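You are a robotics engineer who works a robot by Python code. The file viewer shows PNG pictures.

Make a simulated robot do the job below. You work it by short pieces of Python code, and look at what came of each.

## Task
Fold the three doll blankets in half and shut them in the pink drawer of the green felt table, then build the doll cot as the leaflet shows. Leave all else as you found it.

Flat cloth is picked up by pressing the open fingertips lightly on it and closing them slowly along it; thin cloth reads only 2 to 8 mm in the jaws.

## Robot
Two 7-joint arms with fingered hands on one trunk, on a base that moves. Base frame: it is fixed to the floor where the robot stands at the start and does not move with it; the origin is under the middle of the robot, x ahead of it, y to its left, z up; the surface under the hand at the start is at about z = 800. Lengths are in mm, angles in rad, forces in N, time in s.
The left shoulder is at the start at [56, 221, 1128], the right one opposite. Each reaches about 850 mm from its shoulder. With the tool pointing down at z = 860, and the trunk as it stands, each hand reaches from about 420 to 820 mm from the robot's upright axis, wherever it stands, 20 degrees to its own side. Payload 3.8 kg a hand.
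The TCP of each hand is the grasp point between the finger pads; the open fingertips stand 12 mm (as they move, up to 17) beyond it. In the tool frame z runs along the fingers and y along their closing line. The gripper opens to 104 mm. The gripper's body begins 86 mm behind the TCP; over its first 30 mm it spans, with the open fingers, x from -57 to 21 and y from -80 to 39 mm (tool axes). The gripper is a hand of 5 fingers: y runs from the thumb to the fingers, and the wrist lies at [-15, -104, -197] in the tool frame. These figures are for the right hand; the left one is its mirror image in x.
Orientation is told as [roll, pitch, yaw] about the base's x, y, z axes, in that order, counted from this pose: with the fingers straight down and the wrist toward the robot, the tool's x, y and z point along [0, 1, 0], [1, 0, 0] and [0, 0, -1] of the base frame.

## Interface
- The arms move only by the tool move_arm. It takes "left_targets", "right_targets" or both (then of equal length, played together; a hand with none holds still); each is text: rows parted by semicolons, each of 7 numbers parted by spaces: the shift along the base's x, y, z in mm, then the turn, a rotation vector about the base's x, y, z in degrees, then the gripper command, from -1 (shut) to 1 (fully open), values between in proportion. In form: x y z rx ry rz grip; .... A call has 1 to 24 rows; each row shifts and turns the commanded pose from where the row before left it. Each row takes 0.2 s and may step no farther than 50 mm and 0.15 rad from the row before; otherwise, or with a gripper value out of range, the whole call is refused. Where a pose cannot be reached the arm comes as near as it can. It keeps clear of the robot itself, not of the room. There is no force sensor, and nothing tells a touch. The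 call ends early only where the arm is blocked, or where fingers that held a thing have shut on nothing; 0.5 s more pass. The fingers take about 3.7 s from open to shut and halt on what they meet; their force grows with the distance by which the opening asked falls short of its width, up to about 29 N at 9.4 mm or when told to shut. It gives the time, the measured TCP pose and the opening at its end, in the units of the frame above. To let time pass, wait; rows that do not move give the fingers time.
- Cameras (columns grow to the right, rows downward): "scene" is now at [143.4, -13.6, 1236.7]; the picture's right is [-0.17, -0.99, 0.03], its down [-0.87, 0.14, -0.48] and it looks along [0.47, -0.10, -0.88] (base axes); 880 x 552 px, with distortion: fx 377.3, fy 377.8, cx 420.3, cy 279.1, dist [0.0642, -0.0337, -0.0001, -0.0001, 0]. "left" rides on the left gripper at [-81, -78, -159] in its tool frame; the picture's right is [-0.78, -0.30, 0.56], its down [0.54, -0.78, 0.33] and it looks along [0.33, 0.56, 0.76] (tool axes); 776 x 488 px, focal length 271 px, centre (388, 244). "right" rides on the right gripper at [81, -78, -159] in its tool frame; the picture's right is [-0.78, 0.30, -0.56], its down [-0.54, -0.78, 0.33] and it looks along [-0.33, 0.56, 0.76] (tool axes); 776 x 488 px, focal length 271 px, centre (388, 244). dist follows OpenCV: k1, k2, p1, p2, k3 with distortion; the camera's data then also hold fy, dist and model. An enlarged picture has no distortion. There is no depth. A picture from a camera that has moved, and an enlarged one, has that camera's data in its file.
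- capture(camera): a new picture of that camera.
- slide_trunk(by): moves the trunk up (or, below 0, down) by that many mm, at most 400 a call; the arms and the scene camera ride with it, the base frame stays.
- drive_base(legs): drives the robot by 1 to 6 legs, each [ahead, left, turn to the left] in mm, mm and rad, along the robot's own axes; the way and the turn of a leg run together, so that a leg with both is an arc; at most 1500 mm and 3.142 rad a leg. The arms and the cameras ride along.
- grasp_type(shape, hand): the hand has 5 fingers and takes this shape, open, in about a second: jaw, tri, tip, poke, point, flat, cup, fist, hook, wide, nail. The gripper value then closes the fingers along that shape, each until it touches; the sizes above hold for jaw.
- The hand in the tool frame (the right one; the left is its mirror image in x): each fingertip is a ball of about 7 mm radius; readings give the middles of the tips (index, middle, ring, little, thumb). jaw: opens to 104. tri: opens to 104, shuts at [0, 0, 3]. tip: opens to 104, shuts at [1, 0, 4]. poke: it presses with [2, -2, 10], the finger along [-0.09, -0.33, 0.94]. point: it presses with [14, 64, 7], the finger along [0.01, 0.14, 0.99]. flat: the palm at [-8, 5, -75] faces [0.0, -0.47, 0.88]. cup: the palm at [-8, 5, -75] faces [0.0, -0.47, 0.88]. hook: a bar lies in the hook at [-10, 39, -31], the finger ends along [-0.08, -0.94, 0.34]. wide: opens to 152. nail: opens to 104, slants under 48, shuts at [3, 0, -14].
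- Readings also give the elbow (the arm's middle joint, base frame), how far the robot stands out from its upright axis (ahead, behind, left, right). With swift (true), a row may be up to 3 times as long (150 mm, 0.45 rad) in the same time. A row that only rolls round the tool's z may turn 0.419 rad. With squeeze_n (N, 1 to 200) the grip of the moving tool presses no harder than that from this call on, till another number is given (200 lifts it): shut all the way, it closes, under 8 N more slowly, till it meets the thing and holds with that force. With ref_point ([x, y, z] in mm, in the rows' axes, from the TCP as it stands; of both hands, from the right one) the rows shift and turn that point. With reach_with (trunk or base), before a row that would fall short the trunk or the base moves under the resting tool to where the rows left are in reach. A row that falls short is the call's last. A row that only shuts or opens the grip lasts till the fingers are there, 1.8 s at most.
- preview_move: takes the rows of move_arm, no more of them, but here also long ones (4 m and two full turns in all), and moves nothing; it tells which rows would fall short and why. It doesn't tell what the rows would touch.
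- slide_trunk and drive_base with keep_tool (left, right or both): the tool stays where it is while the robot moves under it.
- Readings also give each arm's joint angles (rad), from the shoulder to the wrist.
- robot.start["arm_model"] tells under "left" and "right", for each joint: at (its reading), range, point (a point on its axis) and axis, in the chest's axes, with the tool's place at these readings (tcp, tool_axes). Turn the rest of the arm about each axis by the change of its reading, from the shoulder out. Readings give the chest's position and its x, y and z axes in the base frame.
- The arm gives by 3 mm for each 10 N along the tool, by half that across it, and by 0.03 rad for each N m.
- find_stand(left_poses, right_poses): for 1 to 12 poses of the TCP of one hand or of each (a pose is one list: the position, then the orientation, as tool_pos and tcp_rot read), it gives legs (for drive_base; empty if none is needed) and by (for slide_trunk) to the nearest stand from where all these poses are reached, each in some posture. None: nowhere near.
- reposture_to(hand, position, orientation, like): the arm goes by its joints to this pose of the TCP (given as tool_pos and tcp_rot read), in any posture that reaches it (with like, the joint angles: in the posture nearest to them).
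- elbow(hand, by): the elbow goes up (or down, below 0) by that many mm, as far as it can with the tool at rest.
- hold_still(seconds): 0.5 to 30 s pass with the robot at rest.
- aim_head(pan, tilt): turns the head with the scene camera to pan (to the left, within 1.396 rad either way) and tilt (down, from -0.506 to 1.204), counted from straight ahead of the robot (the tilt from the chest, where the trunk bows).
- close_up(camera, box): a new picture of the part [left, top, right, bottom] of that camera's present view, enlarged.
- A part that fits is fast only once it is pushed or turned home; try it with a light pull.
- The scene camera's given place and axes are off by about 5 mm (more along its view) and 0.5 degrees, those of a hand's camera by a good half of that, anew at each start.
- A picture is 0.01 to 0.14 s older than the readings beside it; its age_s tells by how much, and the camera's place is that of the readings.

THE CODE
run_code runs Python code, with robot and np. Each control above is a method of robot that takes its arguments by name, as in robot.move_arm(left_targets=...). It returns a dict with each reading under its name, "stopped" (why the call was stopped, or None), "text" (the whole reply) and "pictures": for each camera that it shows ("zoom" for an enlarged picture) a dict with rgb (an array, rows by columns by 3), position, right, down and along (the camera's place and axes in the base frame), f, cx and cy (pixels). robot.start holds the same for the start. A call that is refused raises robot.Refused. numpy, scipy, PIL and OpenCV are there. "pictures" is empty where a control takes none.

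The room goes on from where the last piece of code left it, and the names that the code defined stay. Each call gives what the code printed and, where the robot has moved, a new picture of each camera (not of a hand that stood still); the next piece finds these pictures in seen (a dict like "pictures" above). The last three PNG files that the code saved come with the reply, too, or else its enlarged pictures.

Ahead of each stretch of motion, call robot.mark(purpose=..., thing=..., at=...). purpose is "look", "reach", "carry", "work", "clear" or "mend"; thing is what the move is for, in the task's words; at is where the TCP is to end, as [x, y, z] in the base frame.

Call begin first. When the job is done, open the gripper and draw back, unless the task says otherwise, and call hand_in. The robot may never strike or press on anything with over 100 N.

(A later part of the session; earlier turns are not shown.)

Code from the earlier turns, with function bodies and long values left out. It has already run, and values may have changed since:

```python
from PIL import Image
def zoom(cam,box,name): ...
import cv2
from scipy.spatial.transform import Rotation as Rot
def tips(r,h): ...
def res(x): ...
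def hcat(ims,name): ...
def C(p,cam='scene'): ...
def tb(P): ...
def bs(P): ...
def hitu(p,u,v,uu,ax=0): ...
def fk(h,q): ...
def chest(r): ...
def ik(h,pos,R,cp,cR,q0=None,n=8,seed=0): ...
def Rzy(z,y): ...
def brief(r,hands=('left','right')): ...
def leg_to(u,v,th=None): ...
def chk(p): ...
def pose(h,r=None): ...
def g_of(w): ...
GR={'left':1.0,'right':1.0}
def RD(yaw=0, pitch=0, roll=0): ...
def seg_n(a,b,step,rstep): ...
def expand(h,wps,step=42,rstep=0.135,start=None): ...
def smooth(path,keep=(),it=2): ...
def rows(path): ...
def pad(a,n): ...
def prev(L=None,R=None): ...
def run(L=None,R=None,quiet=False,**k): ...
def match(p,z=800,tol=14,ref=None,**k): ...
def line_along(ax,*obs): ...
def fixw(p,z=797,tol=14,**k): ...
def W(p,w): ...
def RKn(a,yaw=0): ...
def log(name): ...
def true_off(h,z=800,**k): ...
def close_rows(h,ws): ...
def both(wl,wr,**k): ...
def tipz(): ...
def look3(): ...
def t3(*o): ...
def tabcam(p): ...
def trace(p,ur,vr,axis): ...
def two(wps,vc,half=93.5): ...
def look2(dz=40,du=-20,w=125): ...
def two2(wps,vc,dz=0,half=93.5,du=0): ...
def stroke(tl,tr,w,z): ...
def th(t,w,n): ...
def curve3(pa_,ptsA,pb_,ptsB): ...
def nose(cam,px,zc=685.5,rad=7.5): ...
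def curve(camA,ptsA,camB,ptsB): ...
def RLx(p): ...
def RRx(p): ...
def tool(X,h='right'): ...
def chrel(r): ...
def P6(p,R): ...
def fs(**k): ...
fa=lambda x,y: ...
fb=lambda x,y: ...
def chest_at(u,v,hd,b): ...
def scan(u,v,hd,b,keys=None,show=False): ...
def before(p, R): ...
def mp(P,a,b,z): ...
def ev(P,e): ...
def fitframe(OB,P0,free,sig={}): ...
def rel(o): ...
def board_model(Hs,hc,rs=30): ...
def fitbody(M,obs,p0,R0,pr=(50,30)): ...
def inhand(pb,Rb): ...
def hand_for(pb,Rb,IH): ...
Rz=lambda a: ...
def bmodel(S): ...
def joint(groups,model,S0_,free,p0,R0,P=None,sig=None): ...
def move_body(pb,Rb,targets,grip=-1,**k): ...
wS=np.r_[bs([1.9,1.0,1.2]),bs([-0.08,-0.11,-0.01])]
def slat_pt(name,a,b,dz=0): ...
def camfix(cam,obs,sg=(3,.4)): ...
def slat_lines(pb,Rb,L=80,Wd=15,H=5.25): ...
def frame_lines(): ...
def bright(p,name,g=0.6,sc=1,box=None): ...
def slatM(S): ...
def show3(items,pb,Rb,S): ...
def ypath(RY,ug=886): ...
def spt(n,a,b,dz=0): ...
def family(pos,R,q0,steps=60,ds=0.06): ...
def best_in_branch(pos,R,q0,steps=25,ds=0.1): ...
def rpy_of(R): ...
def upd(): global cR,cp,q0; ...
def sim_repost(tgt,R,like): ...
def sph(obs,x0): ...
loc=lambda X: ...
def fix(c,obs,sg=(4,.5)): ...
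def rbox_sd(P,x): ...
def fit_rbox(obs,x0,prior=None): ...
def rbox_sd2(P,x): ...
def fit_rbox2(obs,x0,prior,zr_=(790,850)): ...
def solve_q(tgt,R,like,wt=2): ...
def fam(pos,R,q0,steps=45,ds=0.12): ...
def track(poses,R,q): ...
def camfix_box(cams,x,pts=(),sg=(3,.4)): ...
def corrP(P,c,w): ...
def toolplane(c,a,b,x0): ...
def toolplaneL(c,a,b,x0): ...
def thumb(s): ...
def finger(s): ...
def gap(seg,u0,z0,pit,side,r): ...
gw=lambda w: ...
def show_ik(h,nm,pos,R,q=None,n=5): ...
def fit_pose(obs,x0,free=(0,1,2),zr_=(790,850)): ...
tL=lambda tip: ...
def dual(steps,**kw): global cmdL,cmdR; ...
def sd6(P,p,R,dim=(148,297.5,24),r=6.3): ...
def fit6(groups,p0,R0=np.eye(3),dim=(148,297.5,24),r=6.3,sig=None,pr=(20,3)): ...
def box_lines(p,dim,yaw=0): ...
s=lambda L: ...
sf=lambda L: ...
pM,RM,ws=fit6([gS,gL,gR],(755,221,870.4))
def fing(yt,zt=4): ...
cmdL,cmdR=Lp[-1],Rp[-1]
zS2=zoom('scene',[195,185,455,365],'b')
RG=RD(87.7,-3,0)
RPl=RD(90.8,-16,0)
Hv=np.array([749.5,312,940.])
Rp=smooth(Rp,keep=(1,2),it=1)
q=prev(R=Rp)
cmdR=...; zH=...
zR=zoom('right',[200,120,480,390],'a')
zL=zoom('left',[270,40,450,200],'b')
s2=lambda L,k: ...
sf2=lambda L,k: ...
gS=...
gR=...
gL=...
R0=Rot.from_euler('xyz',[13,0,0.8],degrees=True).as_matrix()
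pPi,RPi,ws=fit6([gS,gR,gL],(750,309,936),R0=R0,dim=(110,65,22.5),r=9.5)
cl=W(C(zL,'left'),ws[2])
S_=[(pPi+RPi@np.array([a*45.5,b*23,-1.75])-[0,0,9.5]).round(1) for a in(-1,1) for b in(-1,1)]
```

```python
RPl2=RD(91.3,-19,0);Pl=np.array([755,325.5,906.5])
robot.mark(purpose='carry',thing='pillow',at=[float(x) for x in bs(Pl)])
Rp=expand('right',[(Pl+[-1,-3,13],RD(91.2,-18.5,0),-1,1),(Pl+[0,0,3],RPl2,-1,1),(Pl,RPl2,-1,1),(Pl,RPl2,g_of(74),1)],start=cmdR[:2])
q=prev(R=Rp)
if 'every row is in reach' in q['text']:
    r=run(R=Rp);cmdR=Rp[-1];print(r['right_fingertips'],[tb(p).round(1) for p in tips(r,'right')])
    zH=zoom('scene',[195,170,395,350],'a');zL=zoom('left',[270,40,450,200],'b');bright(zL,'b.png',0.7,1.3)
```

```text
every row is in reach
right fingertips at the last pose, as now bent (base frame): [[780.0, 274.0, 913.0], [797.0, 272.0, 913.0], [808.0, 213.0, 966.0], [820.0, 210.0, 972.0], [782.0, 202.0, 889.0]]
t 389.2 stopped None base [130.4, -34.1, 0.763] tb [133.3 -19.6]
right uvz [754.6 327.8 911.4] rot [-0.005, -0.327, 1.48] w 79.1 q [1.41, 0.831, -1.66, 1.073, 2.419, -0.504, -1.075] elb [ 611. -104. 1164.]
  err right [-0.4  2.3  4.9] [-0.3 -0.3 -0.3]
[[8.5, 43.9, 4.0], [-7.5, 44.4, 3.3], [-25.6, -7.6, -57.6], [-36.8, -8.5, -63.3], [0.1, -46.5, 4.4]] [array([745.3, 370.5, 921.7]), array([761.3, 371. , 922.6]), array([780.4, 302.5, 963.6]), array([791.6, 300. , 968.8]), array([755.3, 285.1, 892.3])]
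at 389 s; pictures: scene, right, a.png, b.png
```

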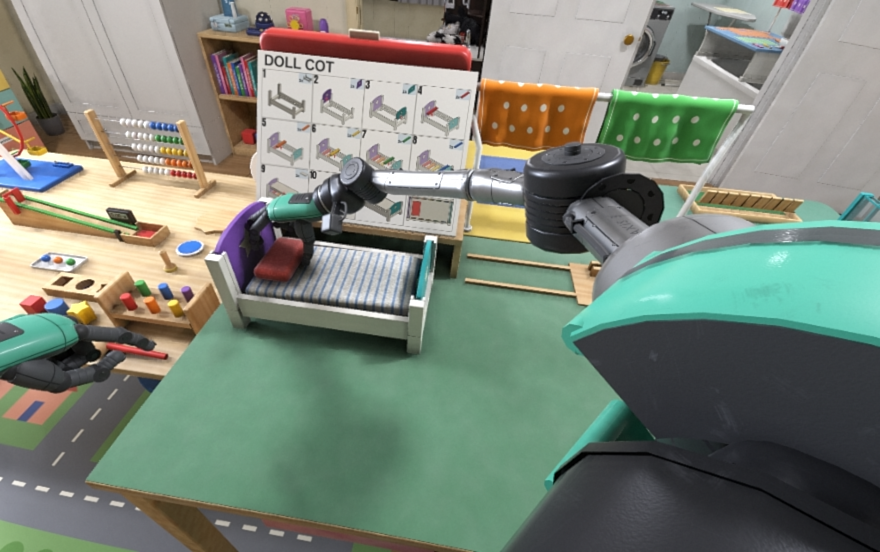

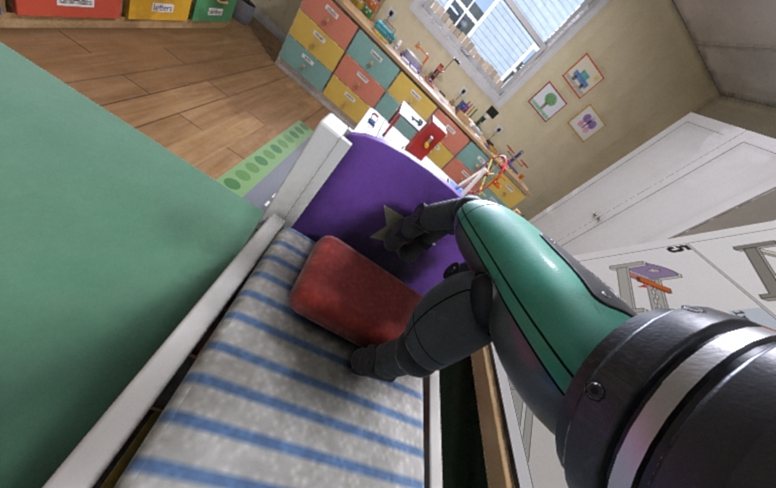

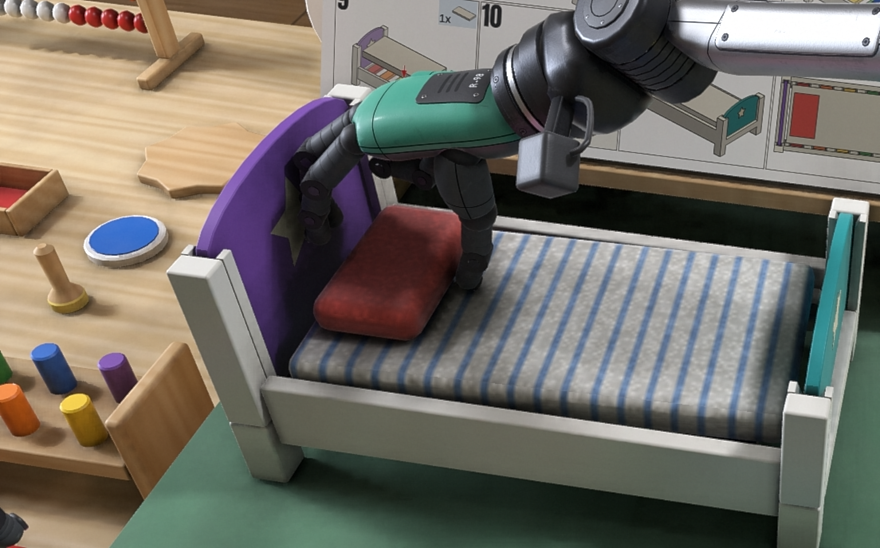

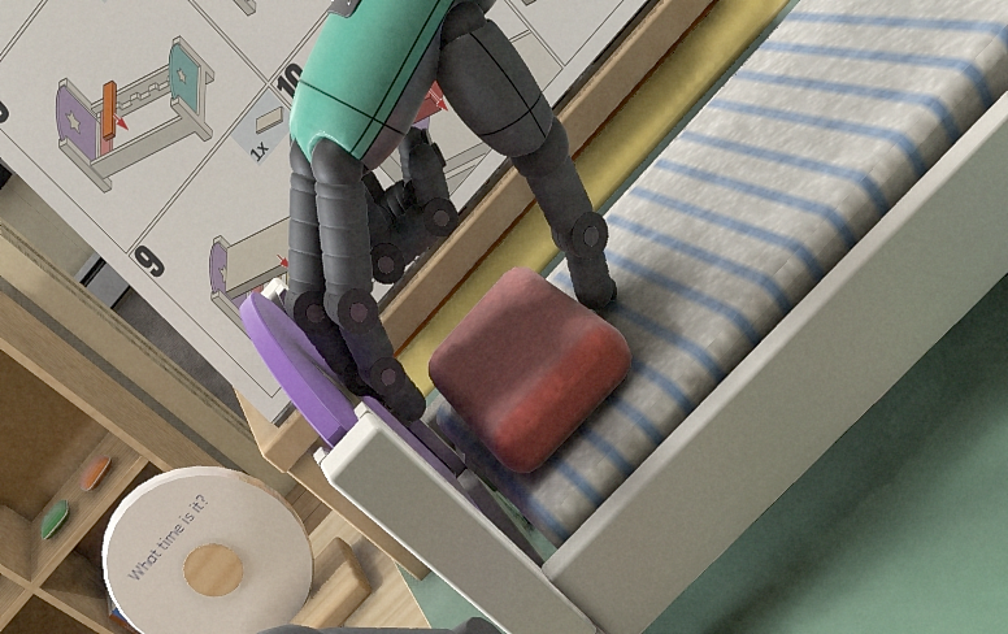

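```python
gS=[(W(C(zH),wS),[(395,207),(430,210),(380,214),(350,255),(318,296),(314,311),(324,330),(365,336),(405,340),(422,334),(445,292)],
  [('-Do,Lh+pw,zt',167,271),('-Do,Lh-pw,zt',206,278),('-Do,-(Lh-pw),zf',781,416),('-Do,-(Lh+pw),zf',826,421),('Do,-(Lh-pw),zf',833,199),('Do,-(Lh+pw),zf',869,202)])]
gL=[(C(zL,'left'),s2([(520,267),(560,291),(610,327),(632,355),(625,375),(580,421),(535,469),(515,472),(470,428),(430,370),(438,347),(475,305)],1.3),
  sf2([('-Dro,Lh-pw,zr',550,578),('-Do,Lh+pw,zt',331,482),('-Do,Lh-pw,zt',374,427)],1.3))]
pPi,RPi,ws=fit6([gS,gL],(751,328,895),dim=(110,65,22.5),r=9.5)
```

```text
sil [-0.8  0.2 -0.1 -0.   0.9 -0.4  0.5  0.2 -0.7  0.7 -0.4] fr [1.3 0.3 1.3 0.4 0.5 1.1]
  sil [-0.1 -0.3 -0.9  0.5  0.3 -0.4 -0.3 -0.1  0.  -1.3  0.5  0.5] fr [0.6 0.6 1.4]
pose [754.8 325.5 897.7] [-0.13 -0.05  0.02] [array([ 1.1, -1.8,  2.2]), array([-0.5, -1.4,  2.9])]
at 389 s; pictures: none, as the robot has not moved
```

```python
End=np.array([610,10,1000.])
robot.mark(purpose='clear',thing='pillow',at=[float(x) for x in bs(End)])
Rp=expand('right',[(Pl+[0,-5,18],RPl2,g_of(74),1),(Pl+[-3,-22,52],RPl2,g_of(78),1),((720,230,1005),RD(85,-14,0),g_of(92),3),((625,40,1003),RD(70,-8,0),1,5),(End,RD(68,-8,0),1,1)],start=cmdR[:2])
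Rp=smooth(Rp,keep=(1,2),it=1)
q=prev(R=Rp)
if 'every row is in reach' in q['text']:
    r=run(R=Rp,squeeze_n=200);cmdR=Rp[-1]
    robot.mark(purpose='clear',thing='mattress',at=[float(x) for x in bs(cmdL[0])])
    r=robot.grasp_type(shape='jaw',hand='left');GR['left']=1.0;brief(r)
    zF=zoom('scene',[195,175,455,365],'a')
```

```text
every row is in reach
right fingertips at the last pose, as now bent (base frame): [[620.0, -14.0, 1001.0], [635.0, -22.0, 1001.0], [622.0, -82.0, 1056.0], [631.0, -88.0, 1061.0], [585.0, -98.0, 989.0]]
t 392.4 stopped None base [130.4, -34.2, 0.763] tb [133.4 -19.7]
right uvz [609.5   9.2 999.7] rot [-0.005, -0.136, 1.08] w 97.6 q [1.934, 2.204, -1.929, 2.501, 1.363, -0.855, 0.005] elb [ 427. -411. 1166.]
  err right [-0.5 -0.8 -0.3] [-0.3 -0.2  0.1]
t 393.6 stopped None base [130.4, -34.2, 0.763] tb [133.4 -19.7]
left uvz [434.  404.7 945.5] rot [-0.002, -0.138, -0.337] w 96.6 q [1.843, 0.712, -2.093, 1.696, 2.007, -0.414, -0.426] elb [   6.  434. 1252.]
right uvz [609.8   9.3 999.5] rot [-0.005, -0.134, 1.08] w 97.6 q [1.934, 2.204, -1.929, 2.499, 1.363, -0.855, 0.005] elb [ 427. -411. 1166.]
at 394 s; pictures: scene, right, left, a.png
```

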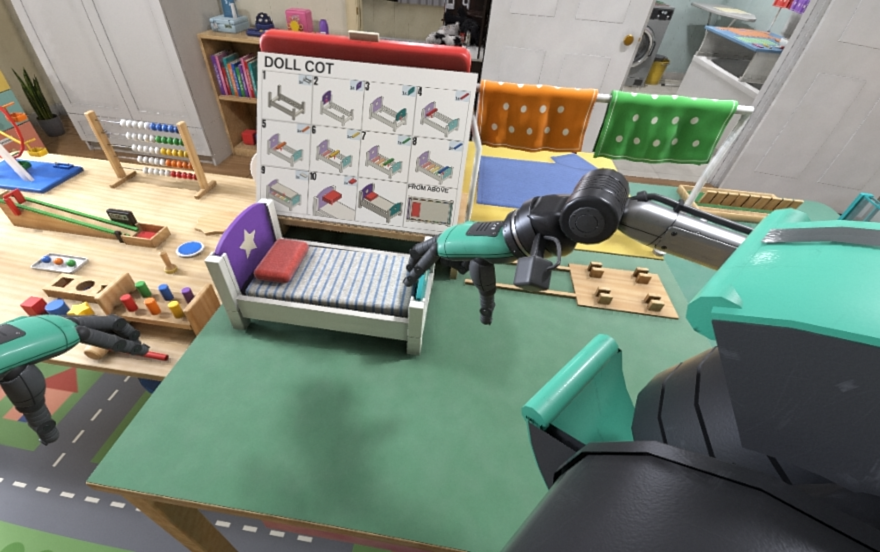

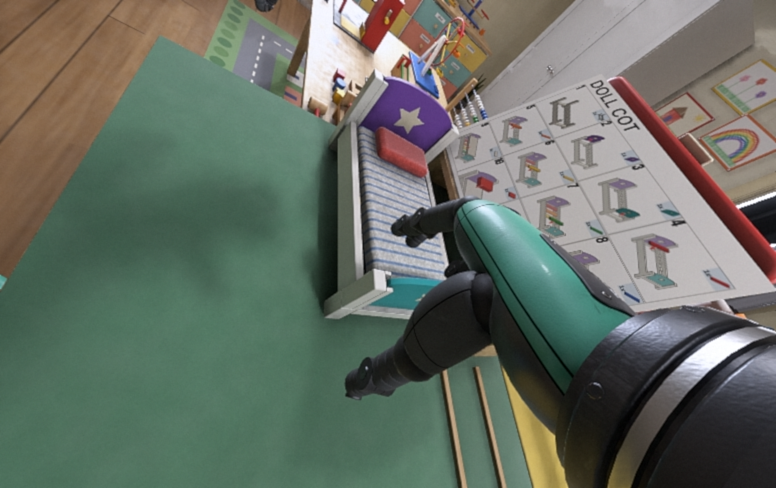

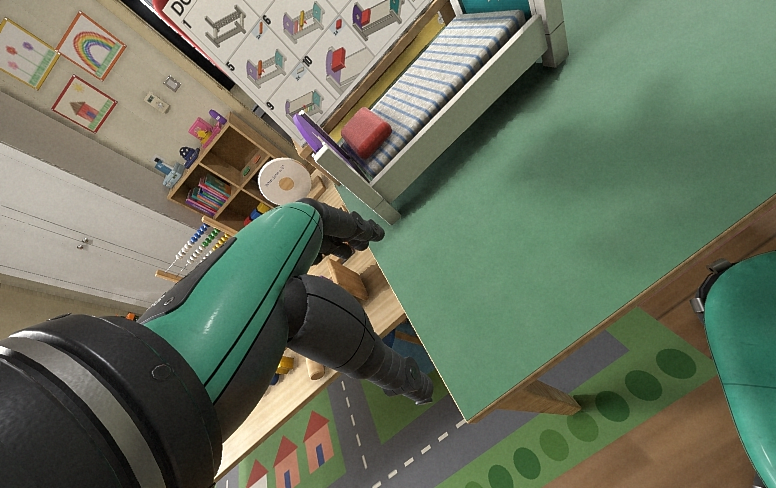

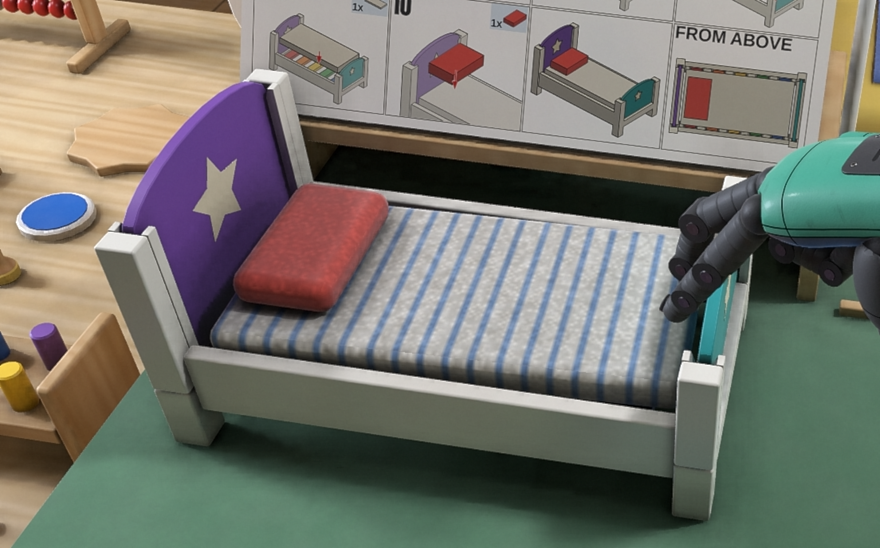

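```python
za=zoom('scene',[250,45,485,235],'a');bright(za,'a.png',0.9,1.5)
zb=zoom('right',[310,60,470,330],'b');bright(zb,'b.png',0.65,1.6)
zc=zoom('left',[460,150,776,440],'c');bright(zc,'c.png',0.55,1.3)
```

```text
at 398 s; pictures: a.png, b.png, c.png
```

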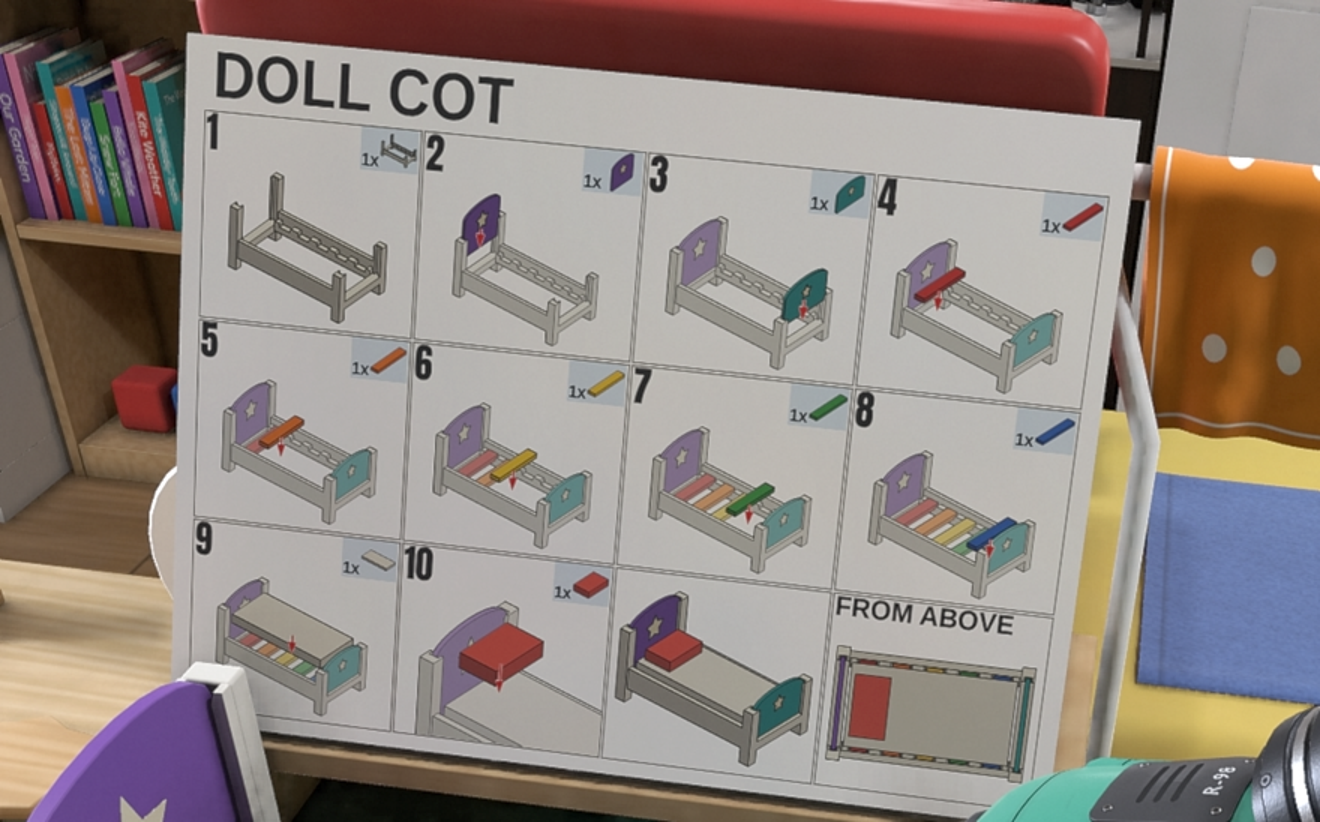

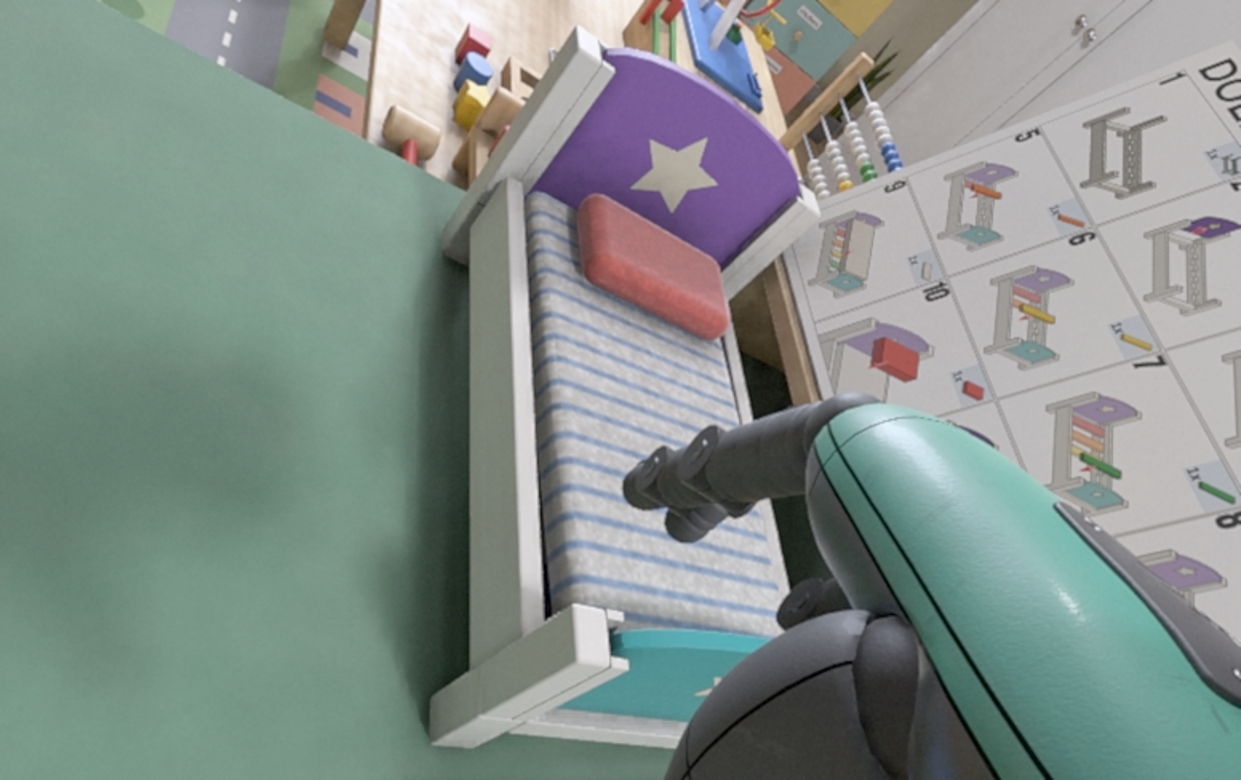

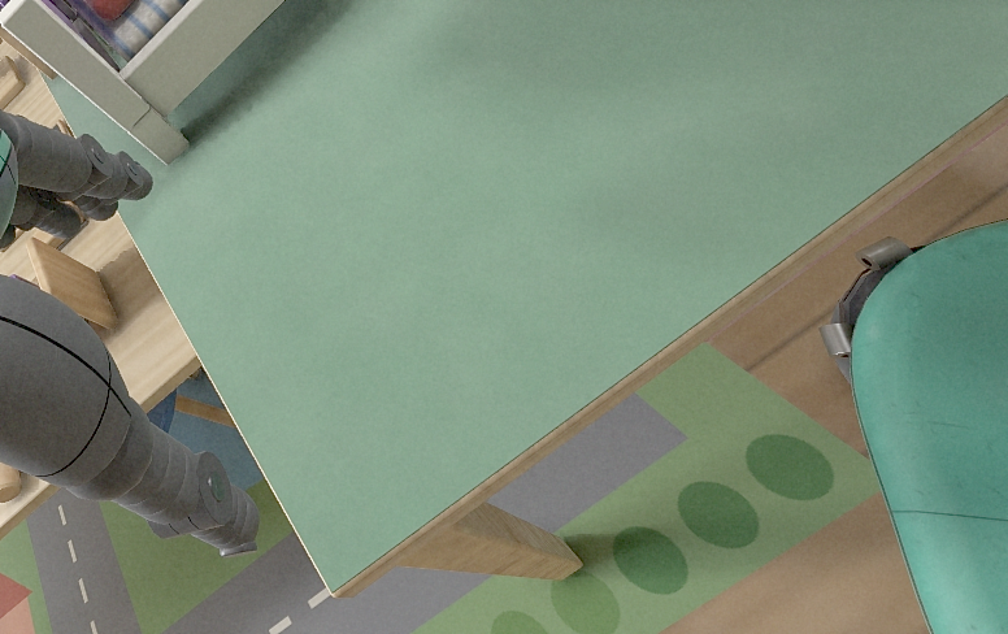

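```python
z1=robot.close_up(camera='scene',box=[195,175,455,365]);a=z1['pictures']['zoom']['rgb'].astype(float)
d=np.abs(cv2.GaussianBlur(a,(0,0),2)-cv2.GaussianBlur(zF['rgb'].astype(float),(0,0),2)).mean(2)
print(z1['text'][:200]);print('cot region diff',d[60:520,90:660].mean().round(2),d[60:520,90:660].max().round(1),'all',d.max().round(1))
zc=zoom('left',[660,170,776,290],'c');bright(zc,'c.png',0.5,1.2)
```

```text
2.90 times; it has an f, cx and cy of its own
cot region diff 0.22 2.4 all 3.7
at 401 s; pictures: c.png
```

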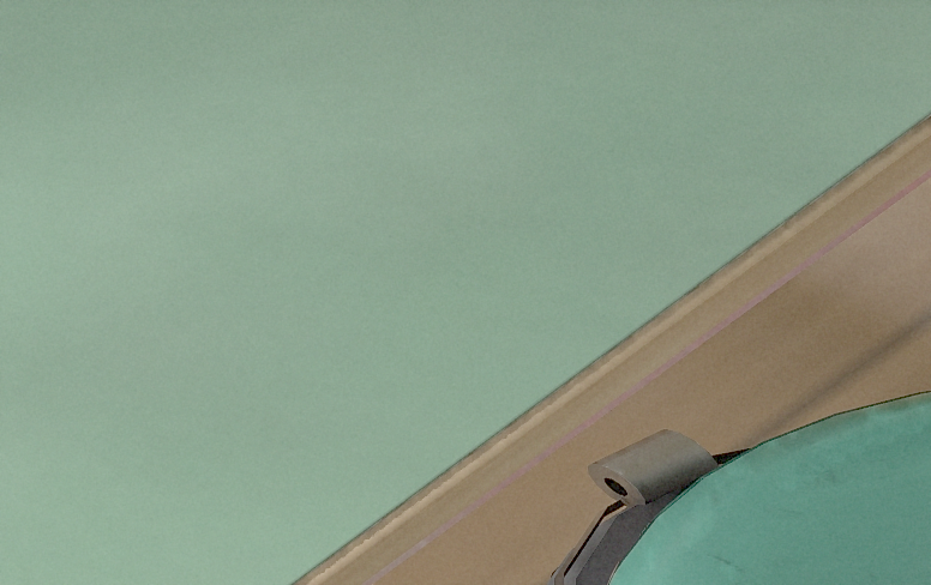

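```python
out=[]
for cam in('scene','left','right'):
    q=robot.capture(camera=cam);a=q['pictures'][cam]['rgb'].astype(float);b=seen[cam]['rgb'].astype(float)
    d=np.abs(cv2.GaussianBlur(a,(0,0),1.5)-cv2.GaussianBlur(b,(0,0),1.5)).mean(2)
    print(cam,d.max().round(1),np.unravel_index(d.argmax(),d.shape),(d>12).sum(),[k for k in q if k!='pictures'][:6])
    out.append(cv2.resize(np.clip(d*8,0,255).astype(np.uint8),(520,326)))
Image.fromarray(np.hstack(out)).save('a.png')
```

```text
scene 9.9 (np.int64(210), np.int64(514)) 0 ['stopped', 'text', 'taken']
left 32.7 (np.int64(264), np.int64(313)) 91 ['stopped', 'text', 'taken']
right 22.5 (np.int64(273), np.int64(377)) 119917 ['stopped', 'text', 'taken']
at 404 s; pictures: a.png
```

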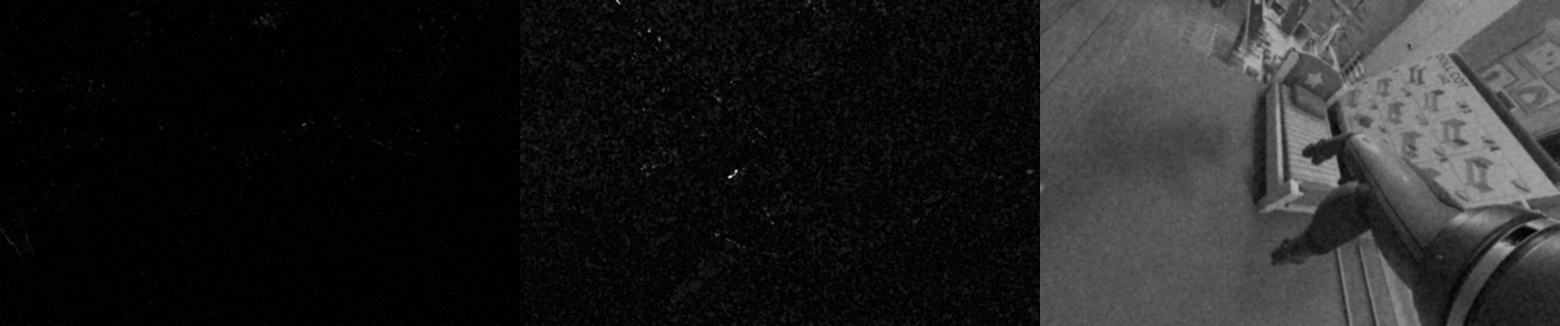

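Request:
hand_in()

```text
Handed in.
```

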